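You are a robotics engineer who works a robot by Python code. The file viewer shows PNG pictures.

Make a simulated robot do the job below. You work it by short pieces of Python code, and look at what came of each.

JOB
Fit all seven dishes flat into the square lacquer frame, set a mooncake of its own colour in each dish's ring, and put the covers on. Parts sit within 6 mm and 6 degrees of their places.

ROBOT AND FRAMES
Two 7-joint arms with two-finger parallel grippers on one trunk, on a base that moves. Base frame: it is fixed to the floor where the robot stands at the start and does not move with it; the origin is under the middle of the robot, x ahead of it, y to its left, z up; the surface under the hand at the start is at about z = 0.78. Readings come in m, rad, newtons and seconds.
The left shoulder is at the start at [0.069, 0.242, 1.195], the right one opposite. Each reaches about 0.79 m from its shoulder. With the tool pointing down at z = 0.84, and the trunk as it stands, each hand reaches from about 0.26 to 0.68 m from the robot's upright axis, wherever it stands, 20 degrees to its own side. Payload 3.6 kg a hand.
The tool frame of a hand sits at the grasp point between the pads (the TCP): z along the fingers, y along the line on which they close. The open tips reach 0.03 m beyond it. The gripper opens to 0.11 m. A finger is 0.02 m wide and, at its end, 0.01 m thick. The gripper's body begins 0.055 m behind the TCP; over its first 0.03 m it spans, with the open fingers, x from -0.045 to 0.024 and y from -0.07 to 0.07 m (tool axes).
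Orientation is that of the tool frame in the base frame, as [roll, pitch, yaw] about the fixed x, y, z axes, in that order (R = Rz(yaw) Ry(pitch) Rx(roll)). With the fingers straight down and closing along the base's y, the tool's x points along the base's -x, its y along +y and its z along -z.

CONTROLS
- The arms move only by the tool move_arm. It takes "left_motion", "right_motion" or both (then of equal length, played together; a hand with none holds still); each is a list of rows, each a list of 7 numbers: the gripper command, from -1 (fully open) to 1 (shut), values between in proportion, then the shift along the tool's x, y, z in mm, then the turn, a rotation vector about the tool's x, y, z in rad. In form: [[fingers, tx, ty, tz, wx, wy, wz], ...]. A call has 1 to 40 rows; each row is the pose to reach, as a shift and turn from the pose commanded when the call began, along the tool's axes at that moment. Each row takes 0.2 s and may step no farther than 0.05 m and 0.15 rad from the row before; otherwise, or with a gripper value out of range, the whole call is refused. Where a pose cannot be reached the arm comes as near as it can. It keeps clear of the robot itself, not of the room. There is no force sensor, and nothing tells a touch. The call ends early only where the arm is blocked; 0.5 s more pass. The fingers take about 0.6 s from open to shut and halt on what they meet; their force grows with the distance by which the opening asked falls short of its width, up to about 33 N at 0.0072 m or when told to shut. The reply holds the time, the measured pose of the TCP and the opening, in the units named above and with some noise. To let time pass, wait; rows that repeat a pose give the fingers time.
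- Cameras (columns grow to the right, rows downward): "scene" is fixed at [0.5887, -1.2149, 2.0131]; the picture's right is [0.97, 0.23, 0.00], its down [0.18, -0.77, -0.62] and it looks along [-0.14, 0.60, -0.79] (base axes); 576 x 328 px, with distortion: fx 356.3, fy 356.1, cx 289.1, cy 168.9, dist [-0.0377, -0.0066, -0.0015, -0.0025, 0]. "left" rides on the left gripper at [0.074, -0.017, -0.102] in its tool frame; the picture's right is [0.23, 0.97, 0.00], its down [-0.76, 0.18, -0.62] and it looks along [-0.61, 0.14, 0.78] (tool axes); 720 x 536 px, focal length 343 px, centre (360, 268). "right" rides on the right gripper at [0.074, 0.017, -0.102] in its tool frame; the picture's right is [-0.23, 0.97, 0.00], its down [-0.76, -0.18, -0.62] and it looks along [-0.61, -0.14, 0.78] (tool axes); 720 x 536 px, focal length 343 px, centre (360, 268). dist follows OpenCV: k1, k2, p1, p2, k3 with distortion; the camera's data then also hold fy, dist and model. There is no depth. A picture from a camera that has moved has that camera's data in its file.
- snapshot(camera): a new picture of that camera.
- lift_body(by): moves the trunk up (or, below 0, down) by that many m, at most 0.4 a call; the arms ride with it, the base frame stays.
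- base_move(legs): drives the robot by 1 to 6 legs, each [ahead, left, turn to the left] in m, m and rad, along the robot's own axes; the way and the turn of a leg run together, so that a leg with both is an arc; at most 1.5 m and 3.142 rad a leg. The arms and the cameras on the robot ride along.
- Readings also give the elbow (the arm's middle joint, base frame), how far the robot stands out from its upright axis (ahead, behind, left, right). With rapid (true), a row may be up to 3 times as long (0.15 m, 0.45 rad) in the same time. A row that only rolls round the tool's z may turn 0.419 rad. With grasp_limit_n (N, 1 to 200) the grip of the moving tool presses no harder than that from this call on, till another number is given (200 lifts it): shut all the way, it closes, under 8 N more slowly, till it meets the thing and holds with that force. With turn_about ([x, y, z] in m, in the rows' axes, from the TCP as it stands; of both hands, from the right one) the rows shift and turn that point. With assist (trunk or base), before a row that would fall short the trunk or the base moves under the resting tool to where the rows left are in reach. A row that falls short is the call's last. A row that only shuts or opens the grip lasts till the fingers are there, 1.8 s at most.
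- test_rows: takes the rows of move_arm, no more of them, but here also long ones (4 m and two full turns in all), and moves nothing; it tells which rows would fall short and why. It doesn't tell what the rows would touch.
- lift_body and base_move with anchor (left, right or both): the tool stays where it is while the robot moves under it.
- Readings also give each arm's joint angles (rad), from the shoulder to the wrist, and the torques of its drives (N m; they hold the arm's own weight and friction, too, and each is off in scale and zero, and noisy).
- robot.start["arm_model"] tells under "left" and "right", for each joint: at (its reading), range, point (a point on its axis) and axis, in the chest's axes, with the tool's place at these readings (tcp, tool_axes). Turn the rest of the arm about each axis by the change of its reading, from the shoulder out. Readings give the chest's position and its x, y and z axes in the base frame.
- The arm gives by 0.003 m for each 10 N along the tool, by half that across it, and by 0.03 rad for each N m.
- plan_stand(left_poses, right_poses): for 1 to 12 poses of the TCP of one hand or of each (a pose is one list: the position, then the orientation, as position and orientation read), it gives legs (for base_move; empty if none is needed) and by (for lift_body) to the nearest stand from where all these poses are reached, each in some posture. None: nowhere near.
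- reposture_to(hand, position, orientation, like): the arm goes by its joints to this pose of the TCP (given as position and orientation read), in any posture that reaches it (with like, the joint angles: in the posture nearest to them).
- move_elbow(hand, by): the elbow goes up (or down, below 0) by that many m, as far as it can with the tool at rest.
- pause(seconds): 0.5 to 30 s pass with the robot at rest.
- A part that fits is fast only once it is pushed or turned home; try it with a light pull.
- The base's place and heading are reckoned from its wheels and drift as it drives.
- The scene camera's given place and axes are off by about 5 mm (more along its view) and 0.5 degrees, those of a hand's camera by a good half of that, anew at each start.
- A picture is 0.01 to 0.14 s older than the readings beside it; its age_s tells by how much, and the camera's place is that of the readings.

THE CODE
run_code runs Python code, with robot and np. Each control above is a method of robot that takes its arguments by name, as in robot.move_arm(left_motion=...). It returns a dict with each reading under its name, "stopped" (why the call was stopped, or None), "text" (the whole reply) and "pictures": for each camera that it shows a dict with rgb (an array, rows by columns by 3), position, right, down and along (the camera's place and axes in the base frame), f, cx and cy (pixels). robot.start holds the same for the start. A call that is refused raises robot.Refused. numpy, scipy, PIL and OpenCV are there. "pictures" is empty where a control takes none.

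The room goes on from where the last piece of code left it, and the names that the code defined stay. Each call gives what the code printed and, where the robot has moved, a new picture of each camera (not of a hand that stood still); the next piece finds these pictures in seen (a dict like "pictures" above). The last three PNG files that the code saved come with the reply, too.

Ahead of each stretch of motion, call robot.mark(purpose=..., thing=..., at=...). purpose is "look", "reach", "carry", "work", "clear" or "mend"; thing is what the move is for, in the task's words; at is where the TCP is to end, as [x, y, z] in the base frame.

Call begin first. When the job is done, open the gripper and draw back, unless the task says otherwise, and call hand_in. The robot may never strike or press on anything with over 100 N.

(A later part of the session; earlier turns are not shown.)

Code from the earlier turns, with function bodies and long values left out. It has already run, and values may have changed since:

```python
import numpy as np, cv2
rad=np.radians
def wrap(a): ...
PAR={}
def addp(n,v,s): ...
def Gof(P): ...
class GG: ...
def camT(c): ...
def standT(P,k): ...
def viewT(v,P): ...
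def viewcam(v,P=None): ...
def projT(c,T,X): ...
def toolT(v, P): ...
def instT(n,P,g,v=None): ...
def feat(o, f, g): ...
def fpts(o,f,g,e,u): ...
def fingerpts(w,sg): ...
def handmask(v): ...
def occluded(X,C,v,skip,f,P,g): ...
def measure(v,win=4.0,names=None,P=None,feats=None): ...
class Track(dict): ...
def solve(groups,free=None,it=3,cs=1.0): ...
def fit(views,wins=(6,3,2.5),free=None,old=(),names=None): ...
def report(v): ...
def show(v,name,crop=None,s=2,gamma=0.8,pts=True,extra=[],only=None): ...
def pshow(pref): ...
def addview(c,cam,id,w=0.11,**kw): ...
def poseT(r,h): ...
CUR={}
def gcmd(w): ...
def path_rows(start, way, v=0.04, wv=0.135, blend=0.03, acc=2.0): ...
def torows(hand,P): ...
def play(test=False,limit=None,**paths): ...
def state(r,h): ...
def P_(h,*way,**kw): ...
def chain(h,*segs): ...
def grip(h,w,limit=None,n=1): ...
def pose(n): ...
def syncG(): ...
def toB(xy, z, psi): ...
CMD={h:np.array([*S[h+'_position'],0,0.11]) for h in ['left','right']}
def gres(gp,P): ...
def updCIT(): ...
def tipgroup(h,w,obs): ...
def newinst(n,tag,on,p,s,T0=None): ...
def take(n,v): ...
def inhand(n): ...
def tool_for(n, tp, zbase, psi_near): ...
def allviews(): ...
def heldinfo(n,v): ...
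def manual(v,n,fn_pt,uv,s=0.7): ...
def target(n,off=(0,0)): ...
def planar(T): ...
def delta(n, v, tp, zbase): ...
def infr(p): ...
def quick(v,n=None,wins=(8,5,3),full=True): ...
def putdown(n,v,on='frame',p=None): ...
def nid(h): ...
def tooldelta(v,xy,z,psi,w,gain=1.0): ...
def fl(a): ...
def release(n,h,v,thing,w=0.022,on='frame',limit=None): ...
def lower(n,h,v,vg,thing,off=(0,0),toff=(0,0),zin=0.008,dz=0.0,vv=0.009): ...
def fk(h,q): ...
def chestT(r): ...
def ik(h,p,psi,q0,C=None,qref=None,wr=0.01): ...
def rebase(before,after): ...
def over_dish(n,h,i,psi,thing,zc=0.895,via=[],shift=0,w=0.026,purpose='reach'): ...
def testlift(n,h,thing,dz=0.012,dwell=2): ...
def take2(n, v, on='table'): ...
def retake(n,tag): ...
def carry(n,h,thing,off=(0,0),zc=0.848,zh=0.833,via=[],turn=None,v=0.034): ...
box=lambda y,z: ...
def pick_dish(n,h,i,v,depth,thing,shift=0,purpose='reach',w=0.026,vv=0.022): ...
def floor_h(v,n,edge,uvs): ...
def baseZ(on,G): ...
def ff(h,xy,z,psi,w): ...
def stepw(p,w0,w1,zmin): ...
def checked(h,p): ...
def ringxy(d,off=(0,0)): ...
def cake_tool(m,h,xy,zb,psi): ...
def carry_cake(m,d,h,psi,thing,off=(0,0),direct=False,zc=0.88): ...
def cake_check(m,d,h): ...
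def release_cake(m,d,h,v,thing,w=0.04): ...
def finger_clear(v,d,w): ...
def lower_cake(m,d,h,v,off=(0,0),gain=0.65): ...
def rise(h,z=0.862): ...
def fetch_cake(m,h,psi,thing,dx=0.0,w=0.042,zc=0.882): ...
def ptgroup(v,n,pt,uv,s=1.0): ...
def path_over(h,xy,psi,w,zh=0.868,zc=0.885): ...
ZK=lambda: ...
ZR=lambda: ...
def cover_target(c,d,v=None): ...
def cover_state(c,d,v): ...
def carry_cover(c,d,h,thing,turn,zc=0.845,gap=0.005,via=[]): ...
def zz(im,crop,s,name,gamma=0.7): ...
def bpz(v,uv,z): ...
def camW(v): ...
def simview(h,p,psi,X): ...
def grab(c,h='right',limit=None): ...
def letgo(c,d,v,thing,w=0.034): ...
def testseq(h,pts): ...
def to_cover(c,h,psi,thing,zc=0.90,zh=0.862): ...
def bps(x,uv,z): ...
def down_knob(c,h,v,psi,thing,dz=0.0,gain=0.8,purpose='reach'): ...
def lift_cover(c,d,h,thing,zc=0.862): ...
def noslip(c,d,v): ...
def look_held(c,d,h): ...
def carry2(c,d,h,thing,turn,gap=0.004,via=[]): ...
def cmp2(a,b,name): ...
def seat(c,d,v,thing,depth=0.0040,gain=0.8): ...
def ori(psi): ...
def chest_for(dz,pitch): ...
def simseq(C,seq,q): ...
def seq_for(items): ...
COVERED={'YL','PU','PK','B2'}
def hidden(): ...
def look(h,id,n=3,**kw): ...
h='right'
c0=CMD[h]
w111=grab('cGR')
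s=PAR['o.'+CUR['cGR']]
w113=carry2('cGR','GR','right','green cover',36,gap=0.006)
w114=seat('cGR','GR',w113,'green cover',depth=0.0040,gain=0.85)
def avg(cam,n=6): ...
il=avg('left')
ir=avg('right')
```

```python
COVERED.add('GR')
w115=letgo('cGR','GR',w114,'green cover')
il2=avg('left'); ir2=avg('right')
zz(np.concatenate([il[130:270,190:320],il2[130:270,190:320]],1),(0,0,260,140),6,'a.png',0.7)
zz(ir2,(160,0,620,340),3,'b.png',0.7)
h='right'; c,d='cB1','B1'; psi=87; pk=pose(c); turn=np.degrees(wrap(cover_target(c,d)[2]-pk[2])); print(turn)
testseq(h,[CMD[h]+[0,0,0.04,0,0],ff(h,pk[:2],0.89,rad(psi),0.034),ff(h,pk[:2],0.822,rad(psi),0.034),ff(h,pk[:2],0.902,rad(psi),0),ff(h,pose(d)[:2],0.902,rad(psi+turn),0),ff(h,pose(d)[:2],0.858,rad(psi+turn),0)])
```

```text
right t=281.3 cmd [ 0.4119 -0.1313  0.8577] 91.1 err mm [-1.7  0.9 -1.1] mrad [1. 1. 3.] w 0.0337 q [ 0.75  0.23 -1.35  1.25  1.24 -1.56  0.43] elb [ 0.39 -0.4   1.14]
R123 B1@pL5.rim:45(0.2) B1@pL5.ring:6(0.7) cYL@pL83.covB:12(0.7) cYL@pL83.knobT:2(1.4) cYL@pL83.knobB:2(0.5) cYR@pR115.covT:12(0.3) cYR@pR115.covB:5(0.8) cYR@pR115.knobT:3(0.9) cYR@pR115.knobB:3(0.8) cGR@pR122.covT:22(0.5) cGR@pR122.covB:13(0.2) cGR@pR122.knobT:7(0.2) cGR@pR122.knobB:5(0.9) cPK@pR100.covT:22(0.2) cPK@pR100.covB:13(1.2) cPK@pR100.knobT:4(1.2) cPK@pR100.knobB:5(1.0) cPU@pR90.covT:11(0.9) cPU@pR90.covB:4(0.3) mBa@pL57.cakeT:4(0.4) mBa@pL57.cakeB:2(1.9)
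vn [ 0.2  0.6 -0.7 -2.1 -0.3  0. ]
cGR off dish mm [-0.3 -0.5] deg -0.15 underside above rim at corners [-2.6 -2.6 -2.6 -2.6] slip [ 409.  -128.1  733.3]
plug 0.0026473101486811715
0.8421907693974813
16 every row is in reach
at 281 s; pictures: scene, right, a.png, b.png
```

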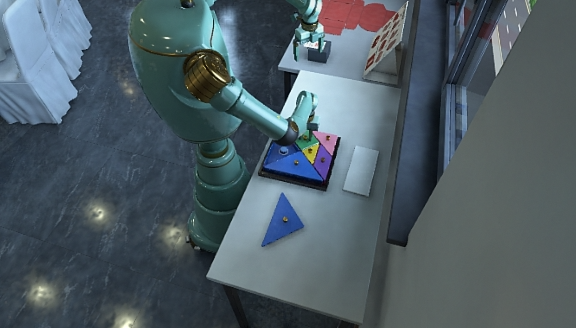

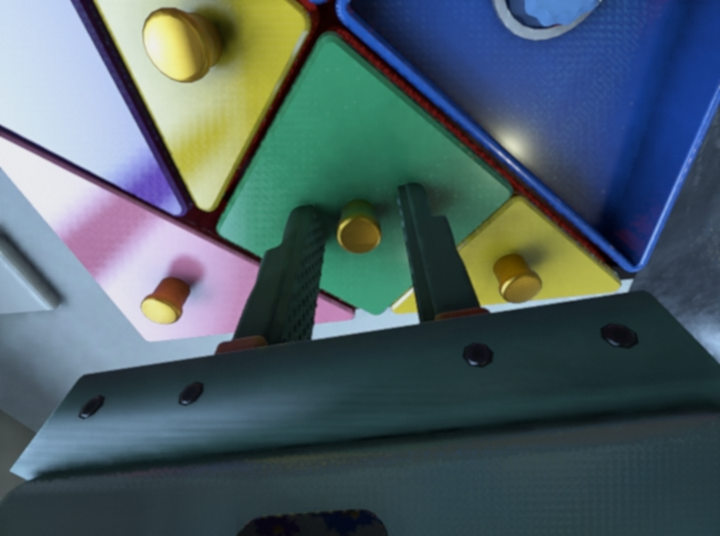

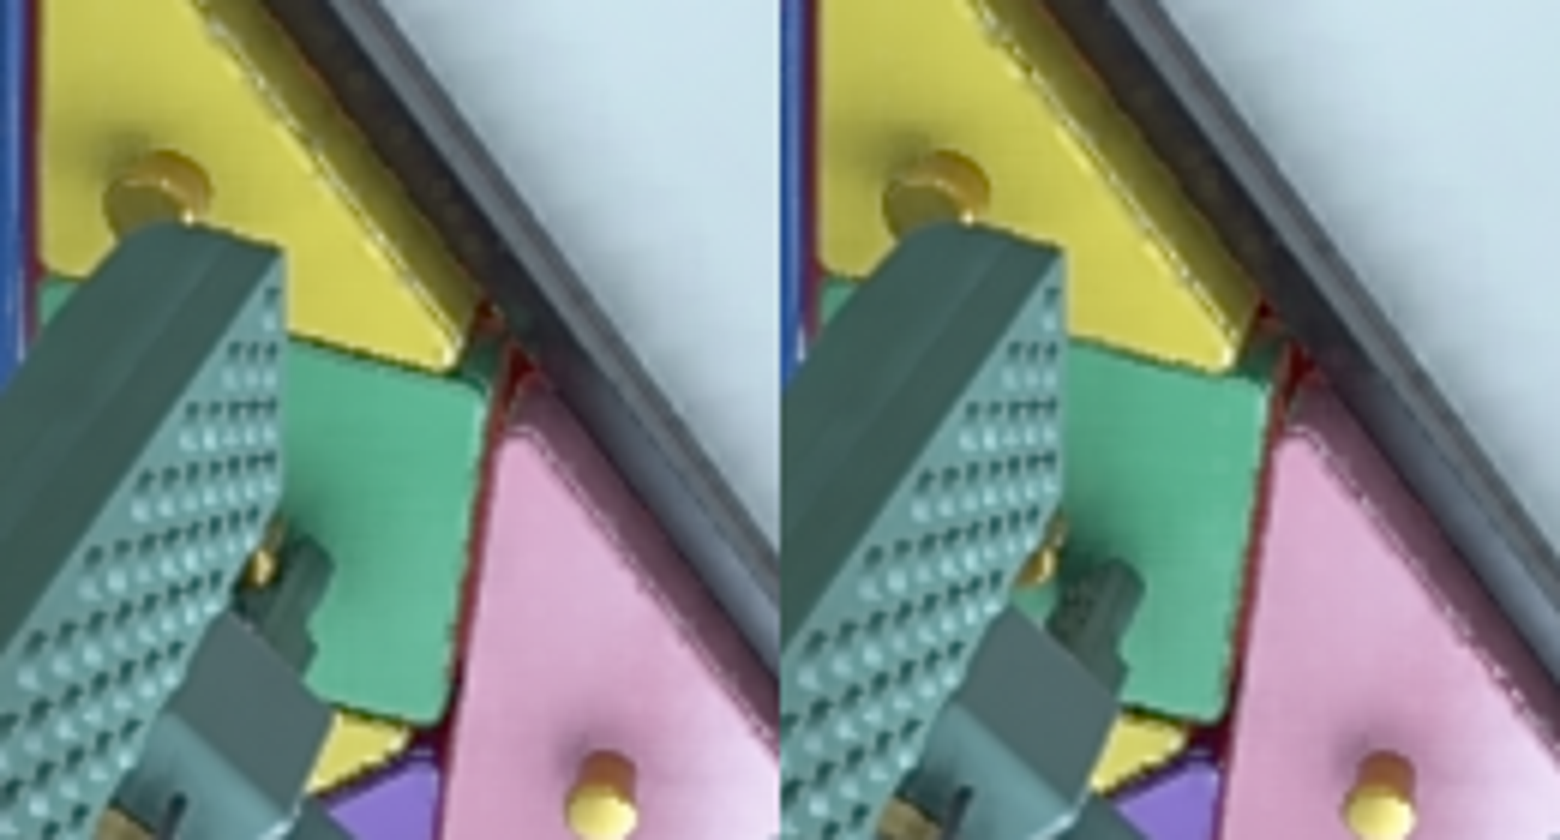

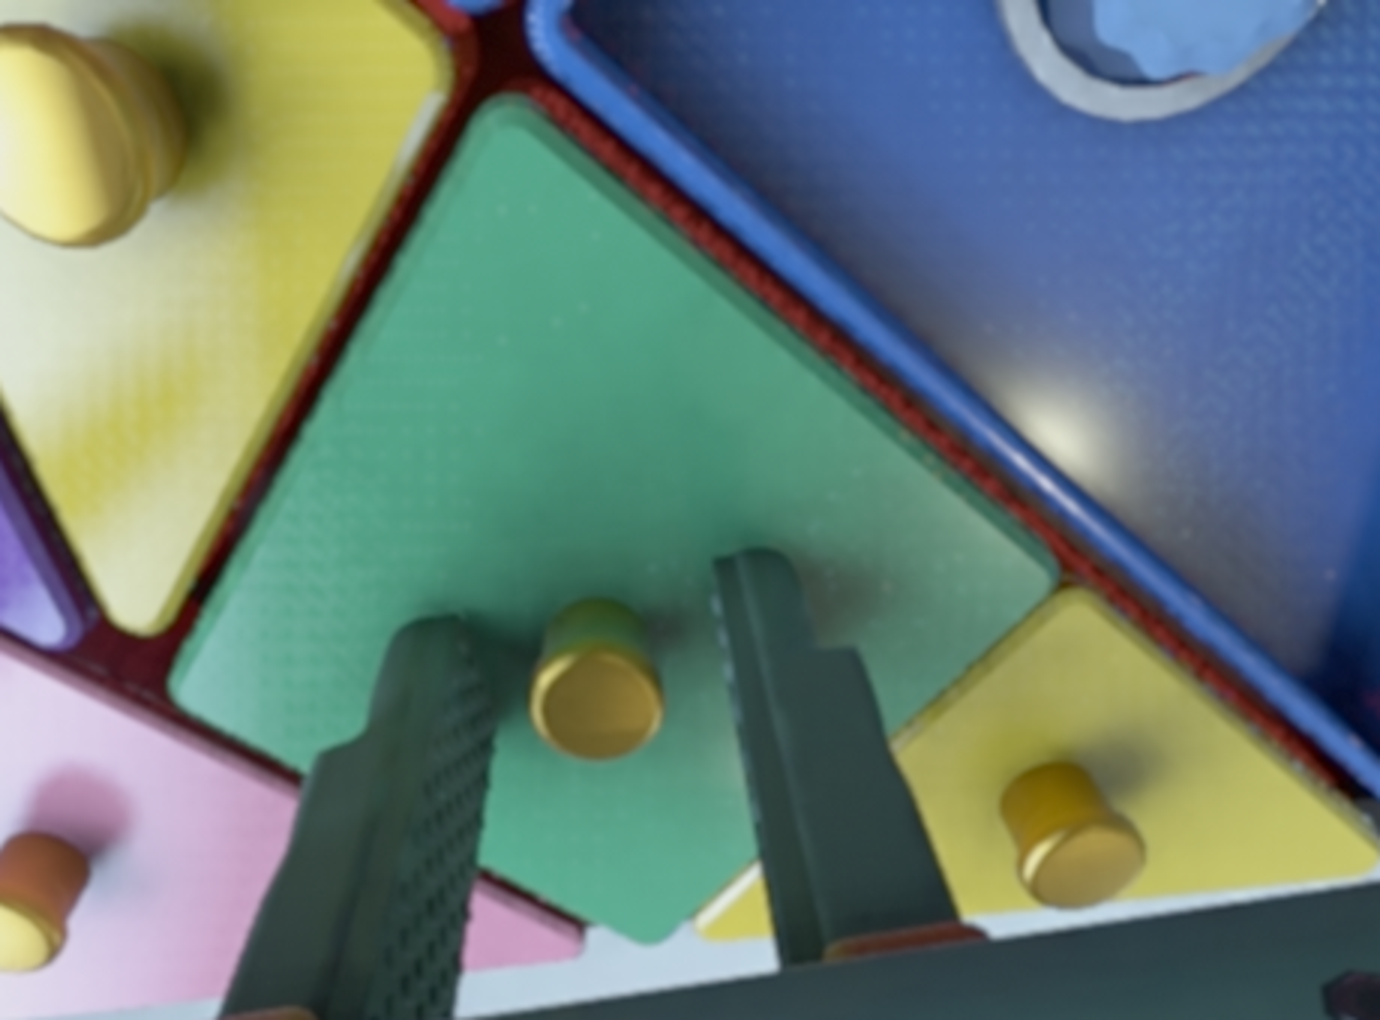

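```python
w116=to_cover('cB1','right',87,'blue cover')
w117=down_knob('cB1','right',w116,87,'blue cover',dz=0.0003)
show(w117,'a.png',None,2,0.5)
```

```text
16 rows
right t=285.1 cmd [ 0.4205 -0.5347  0.862 ] 86.9 err mm [-1.5 -1.1  0.1] mrad [3. 2. 1.] w 0.0337 q [ 0.31  1.33 -1.33  1.88  1.04 -0.87  0.08] elb [ 0.37 -0.71  1.28]
R124 cB1.covT:50(0.3) cB1.knobT:6(0.5) cB1.knobB:5(0.3)
vn [-0.7  0.1 -1.  -0.2 -0.9  0.4]
cB1 [ 0.4181 -0.5317] -3.4
tool shift [ -1.2  -0.6 -40.6] -0.13 servo part [-0.2 -1.5 -1.3 -2.8]
right t=286.4 cmd [ 0.4192 -0.5353  0.8213] 86.9 err mm [-0.   0.4 -0.9] mrad [3. 4. 1.] w 0.0337 q [ 0.29  1.22 -1.34  1.73  1.01 -0.81  0.04] elb [ 0.36 -0.7   1.24]
R125 cB1.covT:43(0.1) cB1.knobT:6(0.2) cB1.knobB:5(0.6)
vn [-0.3  0.1  0.1 -0.3 -0.5  0.4]
knob in tool mm [ 1.2  0.7 20.1] tip z over table 10.1
at 286 s; pictures: scene, right, a.png
```

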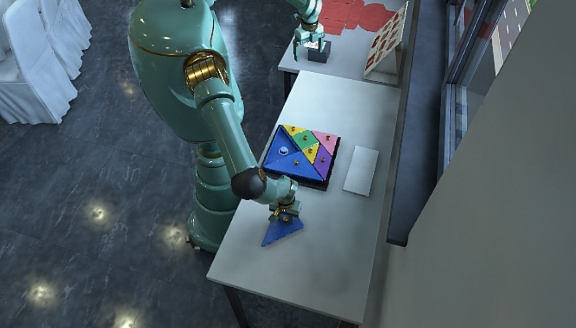

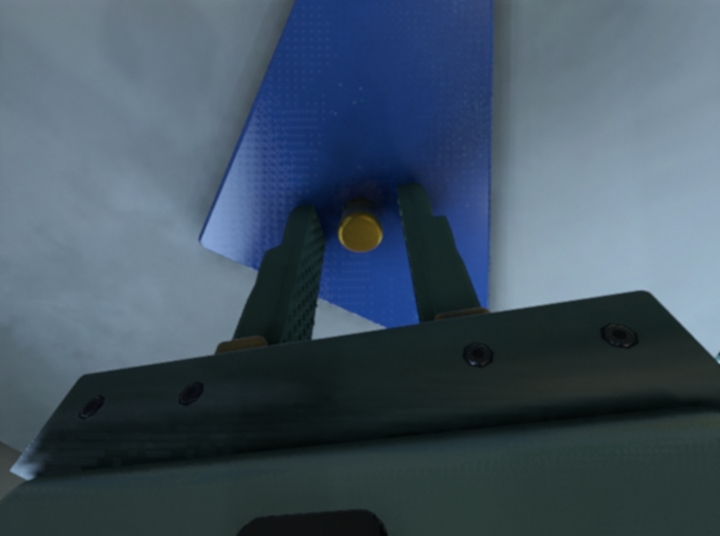

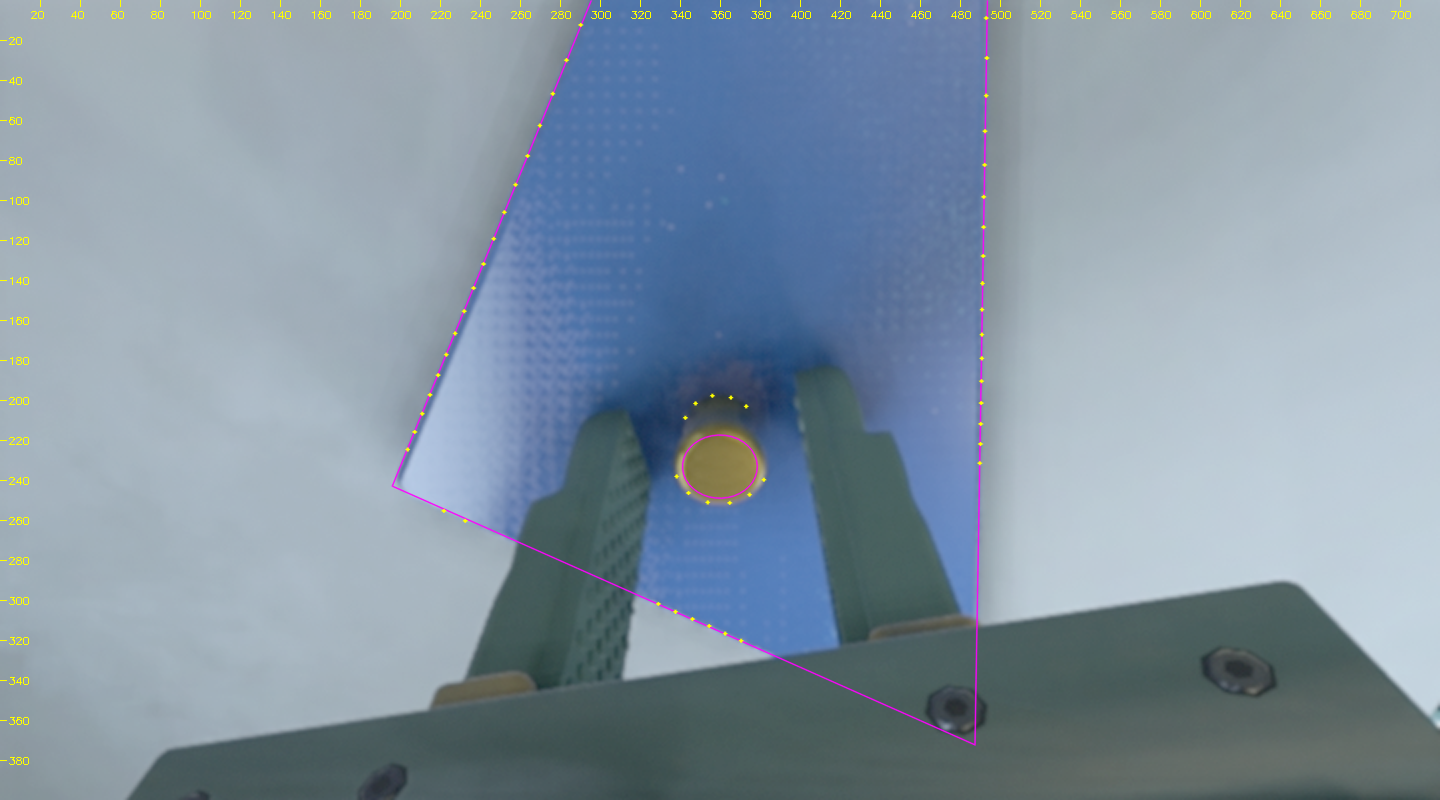

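```python
v83=look('left',nid('left')); quick(v83,None,wins=(5,3,2.5),full=False); il0=avg('left')
w118=grab('cB1')
w119=lift_cover('cB1','B1','right','blue cover')
s=PAR['o.'+CUR['cB1']]; assert np.abs(s[:3]).max()<0.0015 and np.abs(s[3:]).max()<0.012
w120=carry2('cB1','B1','right','blue cover',1,gap=0.007)
show(w120,'b.png',(0,0,620,380),2,0.5); cmp2(w118,w120,'a.png')
il1=avg('left'); zz(np.concatenate([il0[60:260,30:230],il1[60:260,30:230]],1),(0,0,400,200),4,'c.png',0.6)
```

```text
L126 frame.fiT:50(0.5) frame.foT:56(0.2) frame.foB:54(0.2) B1@pL5.rim:69(0.1) B1@pL5.ring:10(0.2) cYL@pL83.covT:15(0.2) cYL@pL83.covB:20(0.1) cYL@pL83.knobB:4(0.7) cYR@pR115.covT:13(0.8) cYR@pR115.covB:6(1.9) cB2@pR107.covT:6(0.9) cB2@pR107.covB:8(0.7) cGR@pR122.covT:6(0.2) cGR@pR122.covB:13(0.7) cPK@pR100.covT:53(0.5) cPK@pR100.covB:21(1.0) cPK@pR100.knobT:7(0.3) cPK@pR100.knobB:5(0.1) cPU@pR90.covB:28(0.5) cPU@pR90.knobB:6(1.0) mBa@pL57.cakeT:4(0.1) mBa@pL57.cakeB:7(0.6)
vn [ 0.4 -0.3  0.4 -0.2  1.5  0.4]
right t=287.1 cmd [ 0.4192 -0.5353  0.8213] 86.9 err mm [-0.9  0.5 -0.5] mrad [ 3. -3.  3.] w 0.0168 q [ 0.28  1.23 -1.34  1.73  0.99 -0.81  0.05] elb [ 0.36 -0.7   1.25]
R127 cB1@gR127.covT:45(0.1) cB1@gR127.knobT:2(0.0) cB1@gR127.knobB:3(0.7)
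vn [-0.   0.  -0.1 -0.1  0.2  0.1]
in hand [0.0011 0.0002 0.0401]
width 0.0168
right t=289.0 cmd [ 0.4192 -0.5353  0.9017] 86.9 err mm [1.6 1.4 0.2] mrad [ 3. -3.  3.] w 0.0168 q [ 0.32  1.44 -1.3   2.02  1.08 -0.93  0.12] elb [ 0.37 -0.72  1.3 ]
R128 cB1@hR128.covT:46(0.1) cB1@hR128.knobT:2(0.3) cB1@hR128.knobB:3(0.5)
vn [ 0.  0. -0. -0. -0. -0.]
slip [-0.1 -0.1  0.  -0.6 -4.5 -0.4]
14 rows
right t=292.0 cmd [ 0.3298 -0.1943  0.8698] 87.8 err mm [ 0.1 -0.6  1.2] mrad [ 1. -1.  5.] w 0.0168 q [ 0.58  0.41 -1.38  1.7   1.15 -1.73  0.78] elb [ 0.37 -0.48  1.12]
R129 frame.foT:30(0.2) cYR@pR115.covT:16(0.5) cYR@pR115.covB:13(1.1) cYR@pR115.knobT:7(0.2) cYR@pR115.knobB:5(1.5) cB1@hR129.covT:46(0.6) cB1@hR129.knobT:2(0.8) cB1@hR129.knobB:3(0.2) cB2@pR107.covT:13(0.8) cB2@pR107.knobT:5(0.6) cB2@pR107.knobB:6(1.3) cGR@pR122.covT:16(0.3) cPK@pR100.covT:12(0.2) cPK@pR100.covB:4(0.8) cPU@pR90.covT:12(0.8) cPU@pR90.covB:6(1.9)
vn [-0.2 -0.5  0.   1.4  1.6  0.2]
cB1 off dish mm [1.9 1.2] deg 0.39 underside above rim at corners [7.4 7.8 8.1] slip [0. 0. 0. 0. 0. 0.]
at 292 s; pictures: scene, right, b.png, a.png, c.png
```

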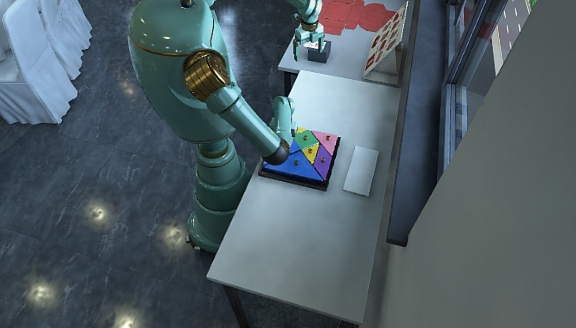

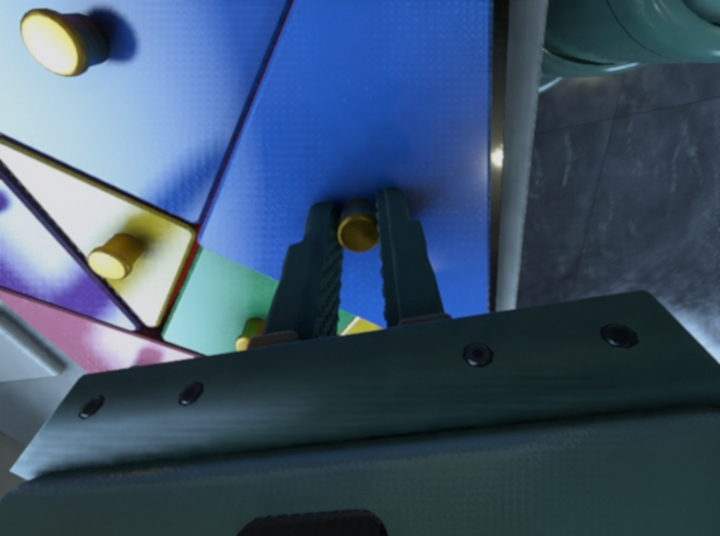

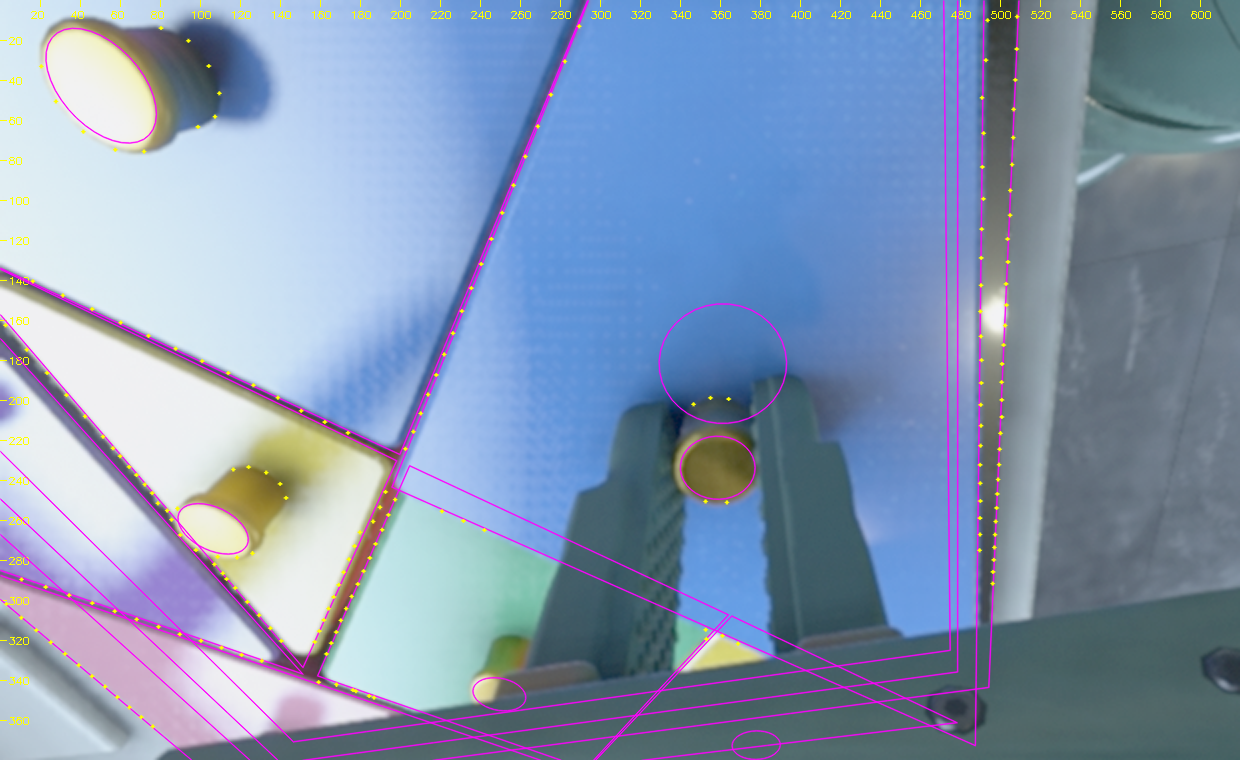

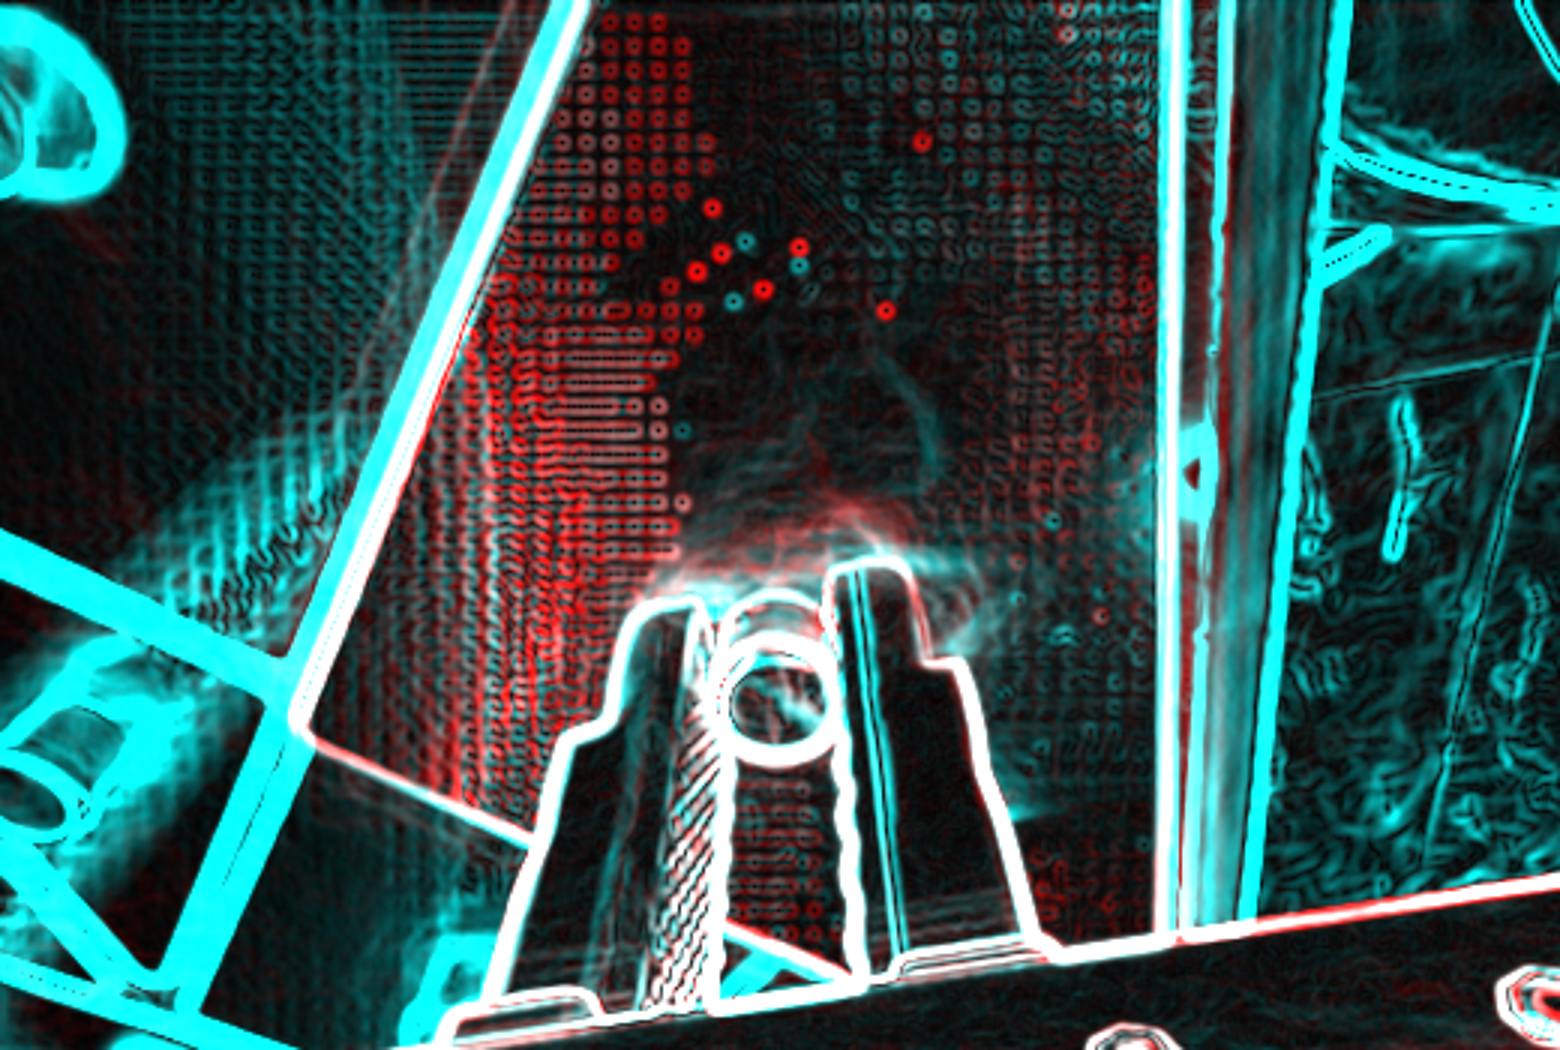

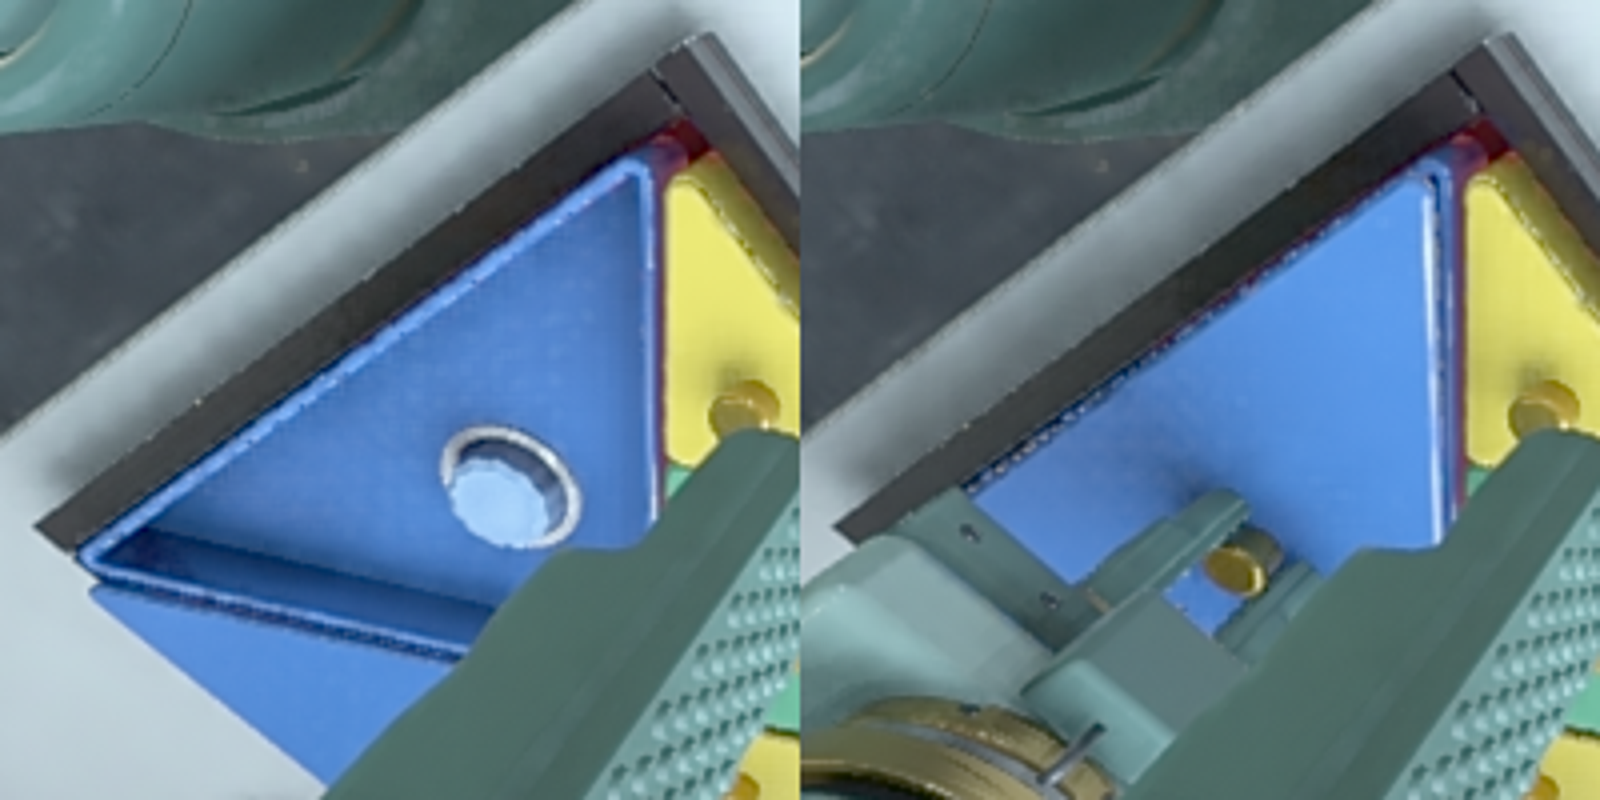

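```python
w121=seat('cB1','B1',w120,'blue cover',depth=0.0036,gain=0.85)
show(w121,'b.png',(0,0,620,380),2,0.5); cmp2(w118,w121,'a.png')
il2=avg('left'); zz(np.concatenate([il1[80:210,90:230],il2[80:210,90:230]],1),(0,0,280,130),6,'c.png',0.6)
```

```text
shift mm [ -1.9  -1.2 -11.3] turn deg -0.39
right t=293.4 cmd [ 0.3282 -0.1953  0.8585] 87.4 err mm [-0.5  1.1 -0.9] mrad [ 0.  4. -1.] w 0.0168 q [ 0.57  0.4  -1.38  1.66  1.12 -1.69  0.77] elb [ 0.37 -0.47  1.12]
sank mm 13.4 torque change [-0.  -0.9 -0.4 -0.8  0.1 -0.1  0. ]
R130 frame.foT:28(0.2) cYR@pR115.covT:12(0.4) cYR@pR115.covB:13(1.4) cYR@pR115.knobT:5(0.5) cYR@pR115.knobB:4(1.8) cB1@hR130.covT:43(0.8) cB1@hR130.knobT:2(0.7) cB1@hR130.knobB:3(0.3) cB2@pR107.covT:12(1.2) cB2@pR107.covB:18(0.2) cB2@pR107.knobT:3(0.9) cB2@pR107.knobB:2(0.4) cGR@pR122.covT:13(0.5) cGR@pR122.covB:3(1.8) cPK@pR100.covT:7(0.3) cPU@pR90.covT:11(0.6) cPU@pR90.covB:2(2.2)
vn [-1.2  0.9 -0.6  0.7  0.7  0.4]
cB1 off dish mm [-0.2  0.6] deg -0.15 underside above rim at corners [-3.8 -3.2 -3.3] slip [0. 0. 0. 0. 0. 0.]
at 293 s; pictures: scene, right, b.png, a.png, c.png
```

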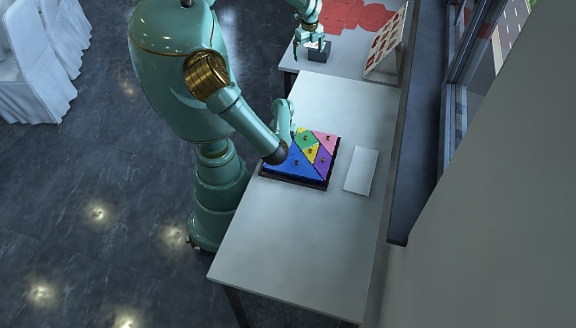

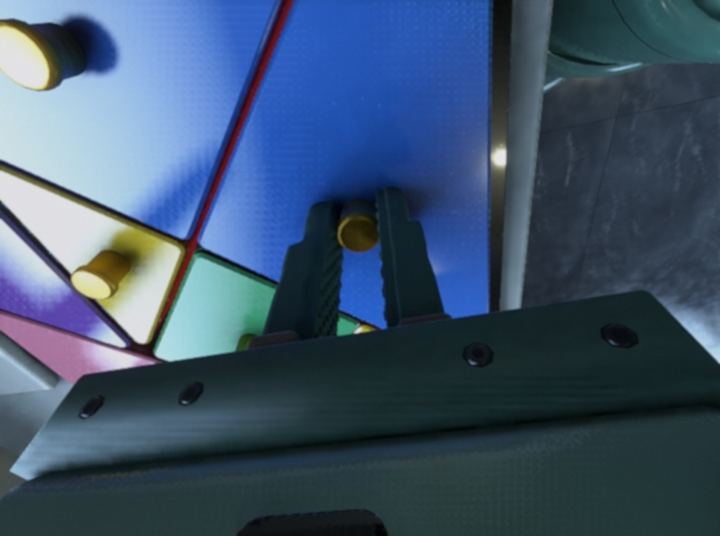

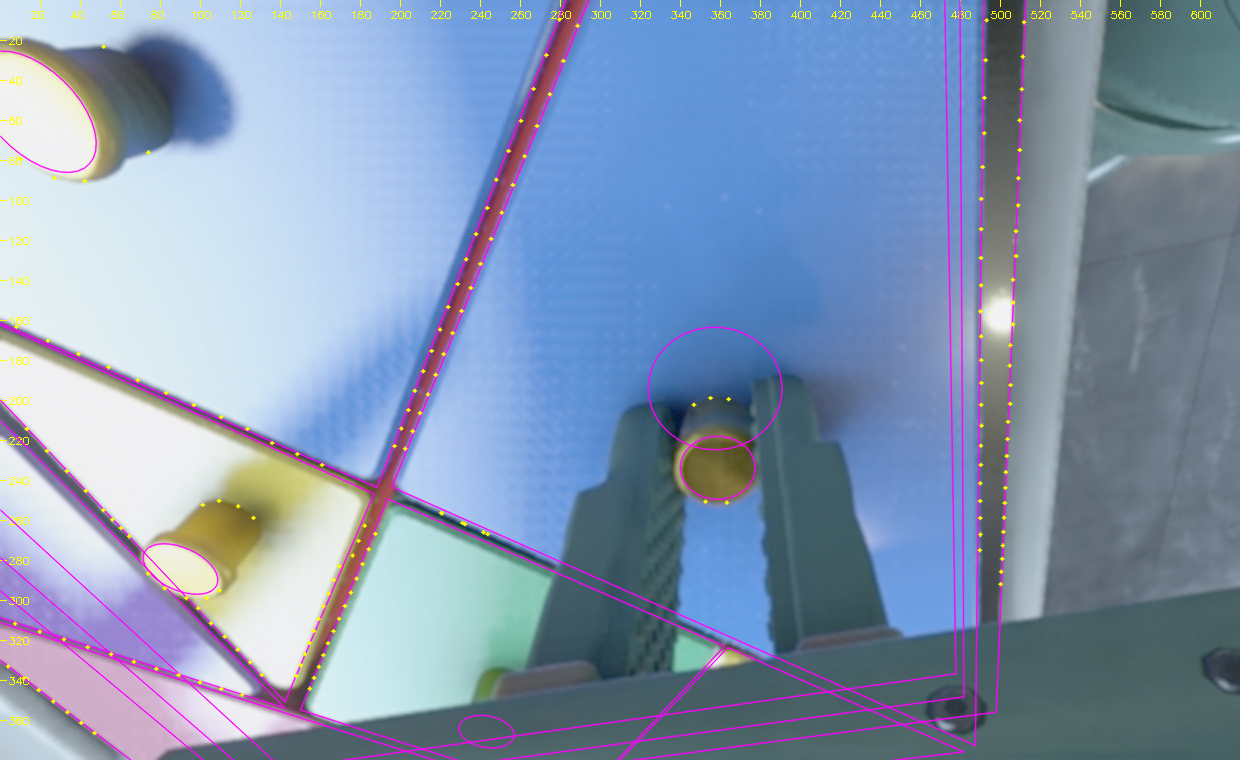

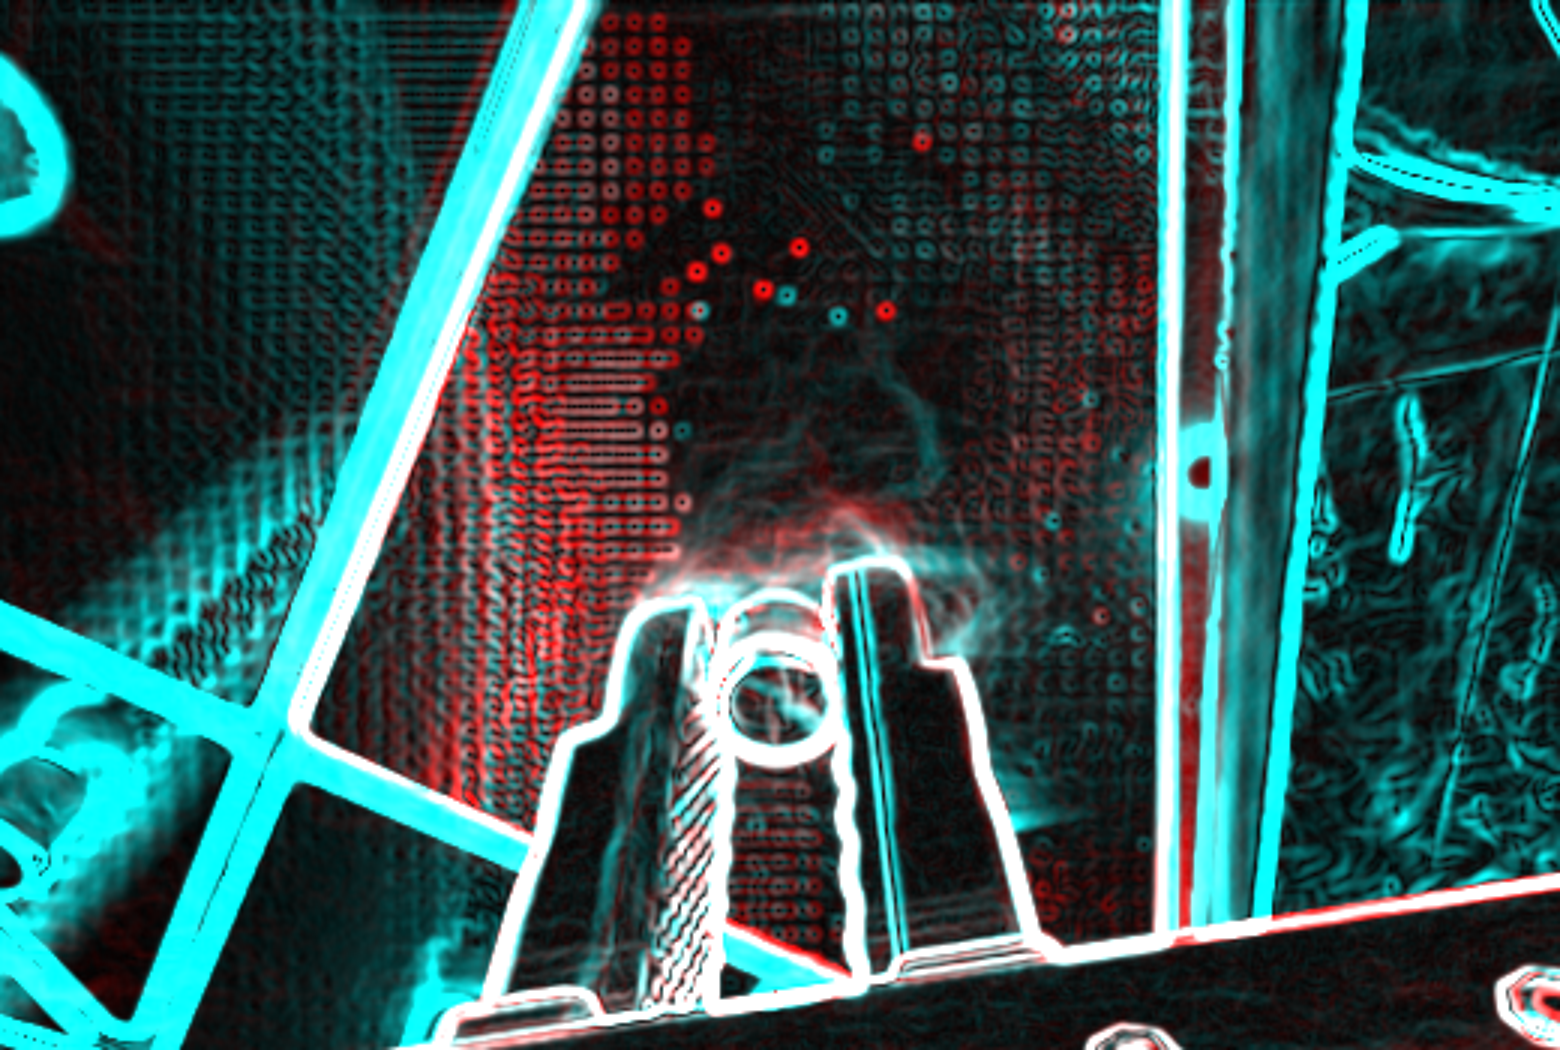

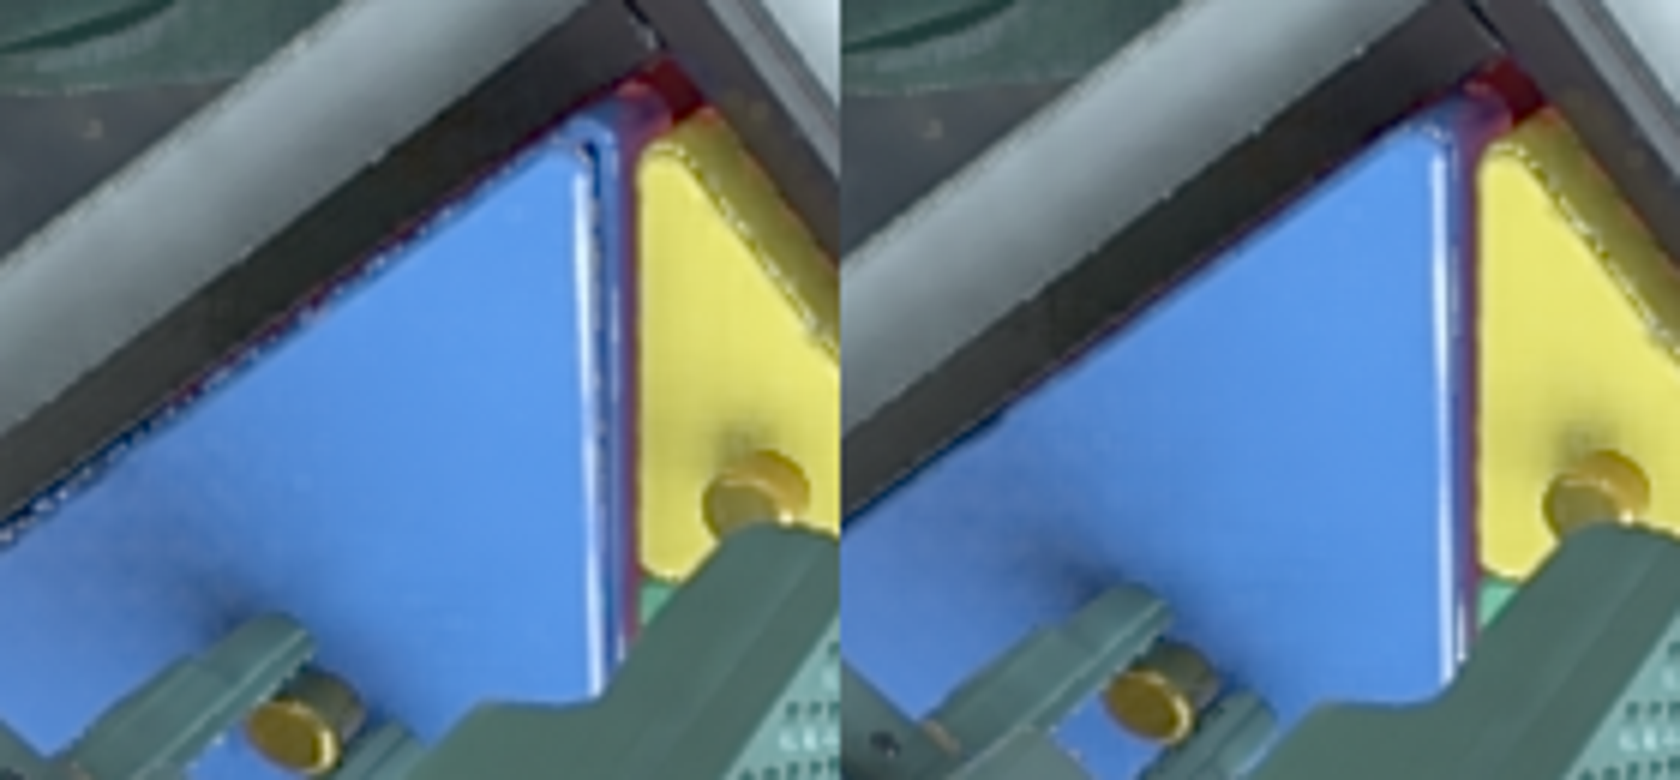

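```python
COVERED.add('B1')
w122=letgo('cB1','B1',w121,'blue cover')
h='right'; R=rise(h,0.886); s=R[-1]
e=np.array([0.43,-0.41,1.02,CMD[h][3],0.11]); up=s.copy(); up[2]=0.915
p=np.r_[R,path_rows(s,[up,e],blend=0.025,acc=1.6)]; p=stepw(p,0.034,0.11,0.88); checked(h,p)
robot.mark(purpose='clear',thing='blue cover',at=fl(e)); r=play(right=p)
w123=look('right',nid('right'),5); quick(w123,None,wins=(5,3,2.5),full=False)
v84=look('left',nid('left'),5); quick(v84,None,wins=(5,3,2.5),full=False)
zz(avg('right'),(170,80,600,350),3,'a.png',0.6)
zz(avg('left'),(20,50,360,330),4,'b.png',0.6)
zz(avg('scene',8),(245,110,395,205),10,'c.png',0.7)
```

```text
right t=293.9 cmd [ 0.3282 -0.1953  0.8585] 87.4 err mm [-0.2  1.4 -1.2] mrad [ 0.  5. -1.] w 0.0339 q [ 0.57  0.4  -1.38  1.66  1.12 -1.69  0.76] elb [ 0.37 -0.47  1.12]
R131 frame.foT:21(0.2) cYR@pR115.covT:12(0.4) cYR@pR115.covB:13(1.2) cYR@pR115.knobT:6(0.7) cYR@pR115.knobB:5(2.4) cB1@pR130.covT:42(0.3) cB1@pR130.knobT:4(1.3) cB1@pR130.knobB:5(1.3) cB2@pR107.covT:12(1.0) cB2@pR107.covB:18(0.2) cB2@pR107.knobT:3(0.6) cB2@pR107.knobB:4(1.0) cGR@pR122.covT:13(0.3) cGR@pR122.covB:4(1.8) cPK@pR100.covT:7(0.3) cPU@pR90.covT:11(0.6) cPU@pR90.covB:4(2.0)
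vn [-1.   0.9 -0.8  1.3  0.3  0.5]
cB1 off dish mm [-0.1  0.2] deg -0.38 underside above rim at corners [-2.8 -2.8 -2.8] slip [ 326.3 -192.6  -51.5]
plug 0.002764035073756872
right t=296.7 cmd [ 0.43 -0.41  1.02] 87.4 err mm [ 0.6 -0.5 -1.2] mrad [-0. -2.  1.] w 0.1102 q [ 0.63  1.29 -1.15  2.3   1.51 -1.62  0.5 ] elb [ 0.4  -0.69  1.28]
R132 frame.fiT:44(0.6) frame.foT:44(0.3) frame.foB:54(0.2) cYR@pR115.covT:17(0.9) cYR@pR115.knobT:6(0.7) cYR@pR115.knobB:6(0.7) cB1@pR130.covT:7(0.5) cB1@pR130.covB:17(0.2) cB1@pR130.knobT:6(1.8) cB1@pR130.knobB:6(0.4) cB2@pR107.covT:50(0.8) cB2@pR107.covB:37(0.4) cB2@pR107.knobT:6(1.6) cB2@pR107.knobB:5(0.3) cGR@pR122.covB:10(1.4) cPK@pR100.covT:4(0.5) cPU@pR90.covT:27(1.3) cPU@pR90.covB:30(0.9) cPU@pR90.knobT:3(1.2) cPU@pR90.knobB:5(0.5)
vn [ 0.8 -0.1  0.3  0.   1.   1.2]
L133 frame.fiT:50(0.5) frame.foT:55(0.1) frame.foB:54(0.2) cYL@pL83.covT:15(0.3) cYL@pL83.covB:19(0.1) cYL@pL83.knobB:4(0.4) cYR@pR115.covT:13(1.0) cYR@pR115.covB:6(1.8) cB1@pR130.covT:58(0.6) cB1@pR130.covB:7(0.6) cB1@pR130.knobB:2(0.4) cB2@pR107.covT:6(0.8) cB2@pR107.covB:9(1.0) cGR@pR122.covT:6(0.1) cGR@pR122.covB:13(0.7) cPK@pR100.covT:53(0.5) cPK@pR100.covB:21(0.9) cPK@pR100.knobT:7(0.3) cPK@pR100.knobB:6(0.1) cPU@pR90.covB:28(0.3) cPU@pR90.knobB:6(1.3)
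vn [ 0.7 -0.1  0.8  0.2  1.  -0.4]
at 297 s; pictures: scene, right, a.png, b.png, c.png
```

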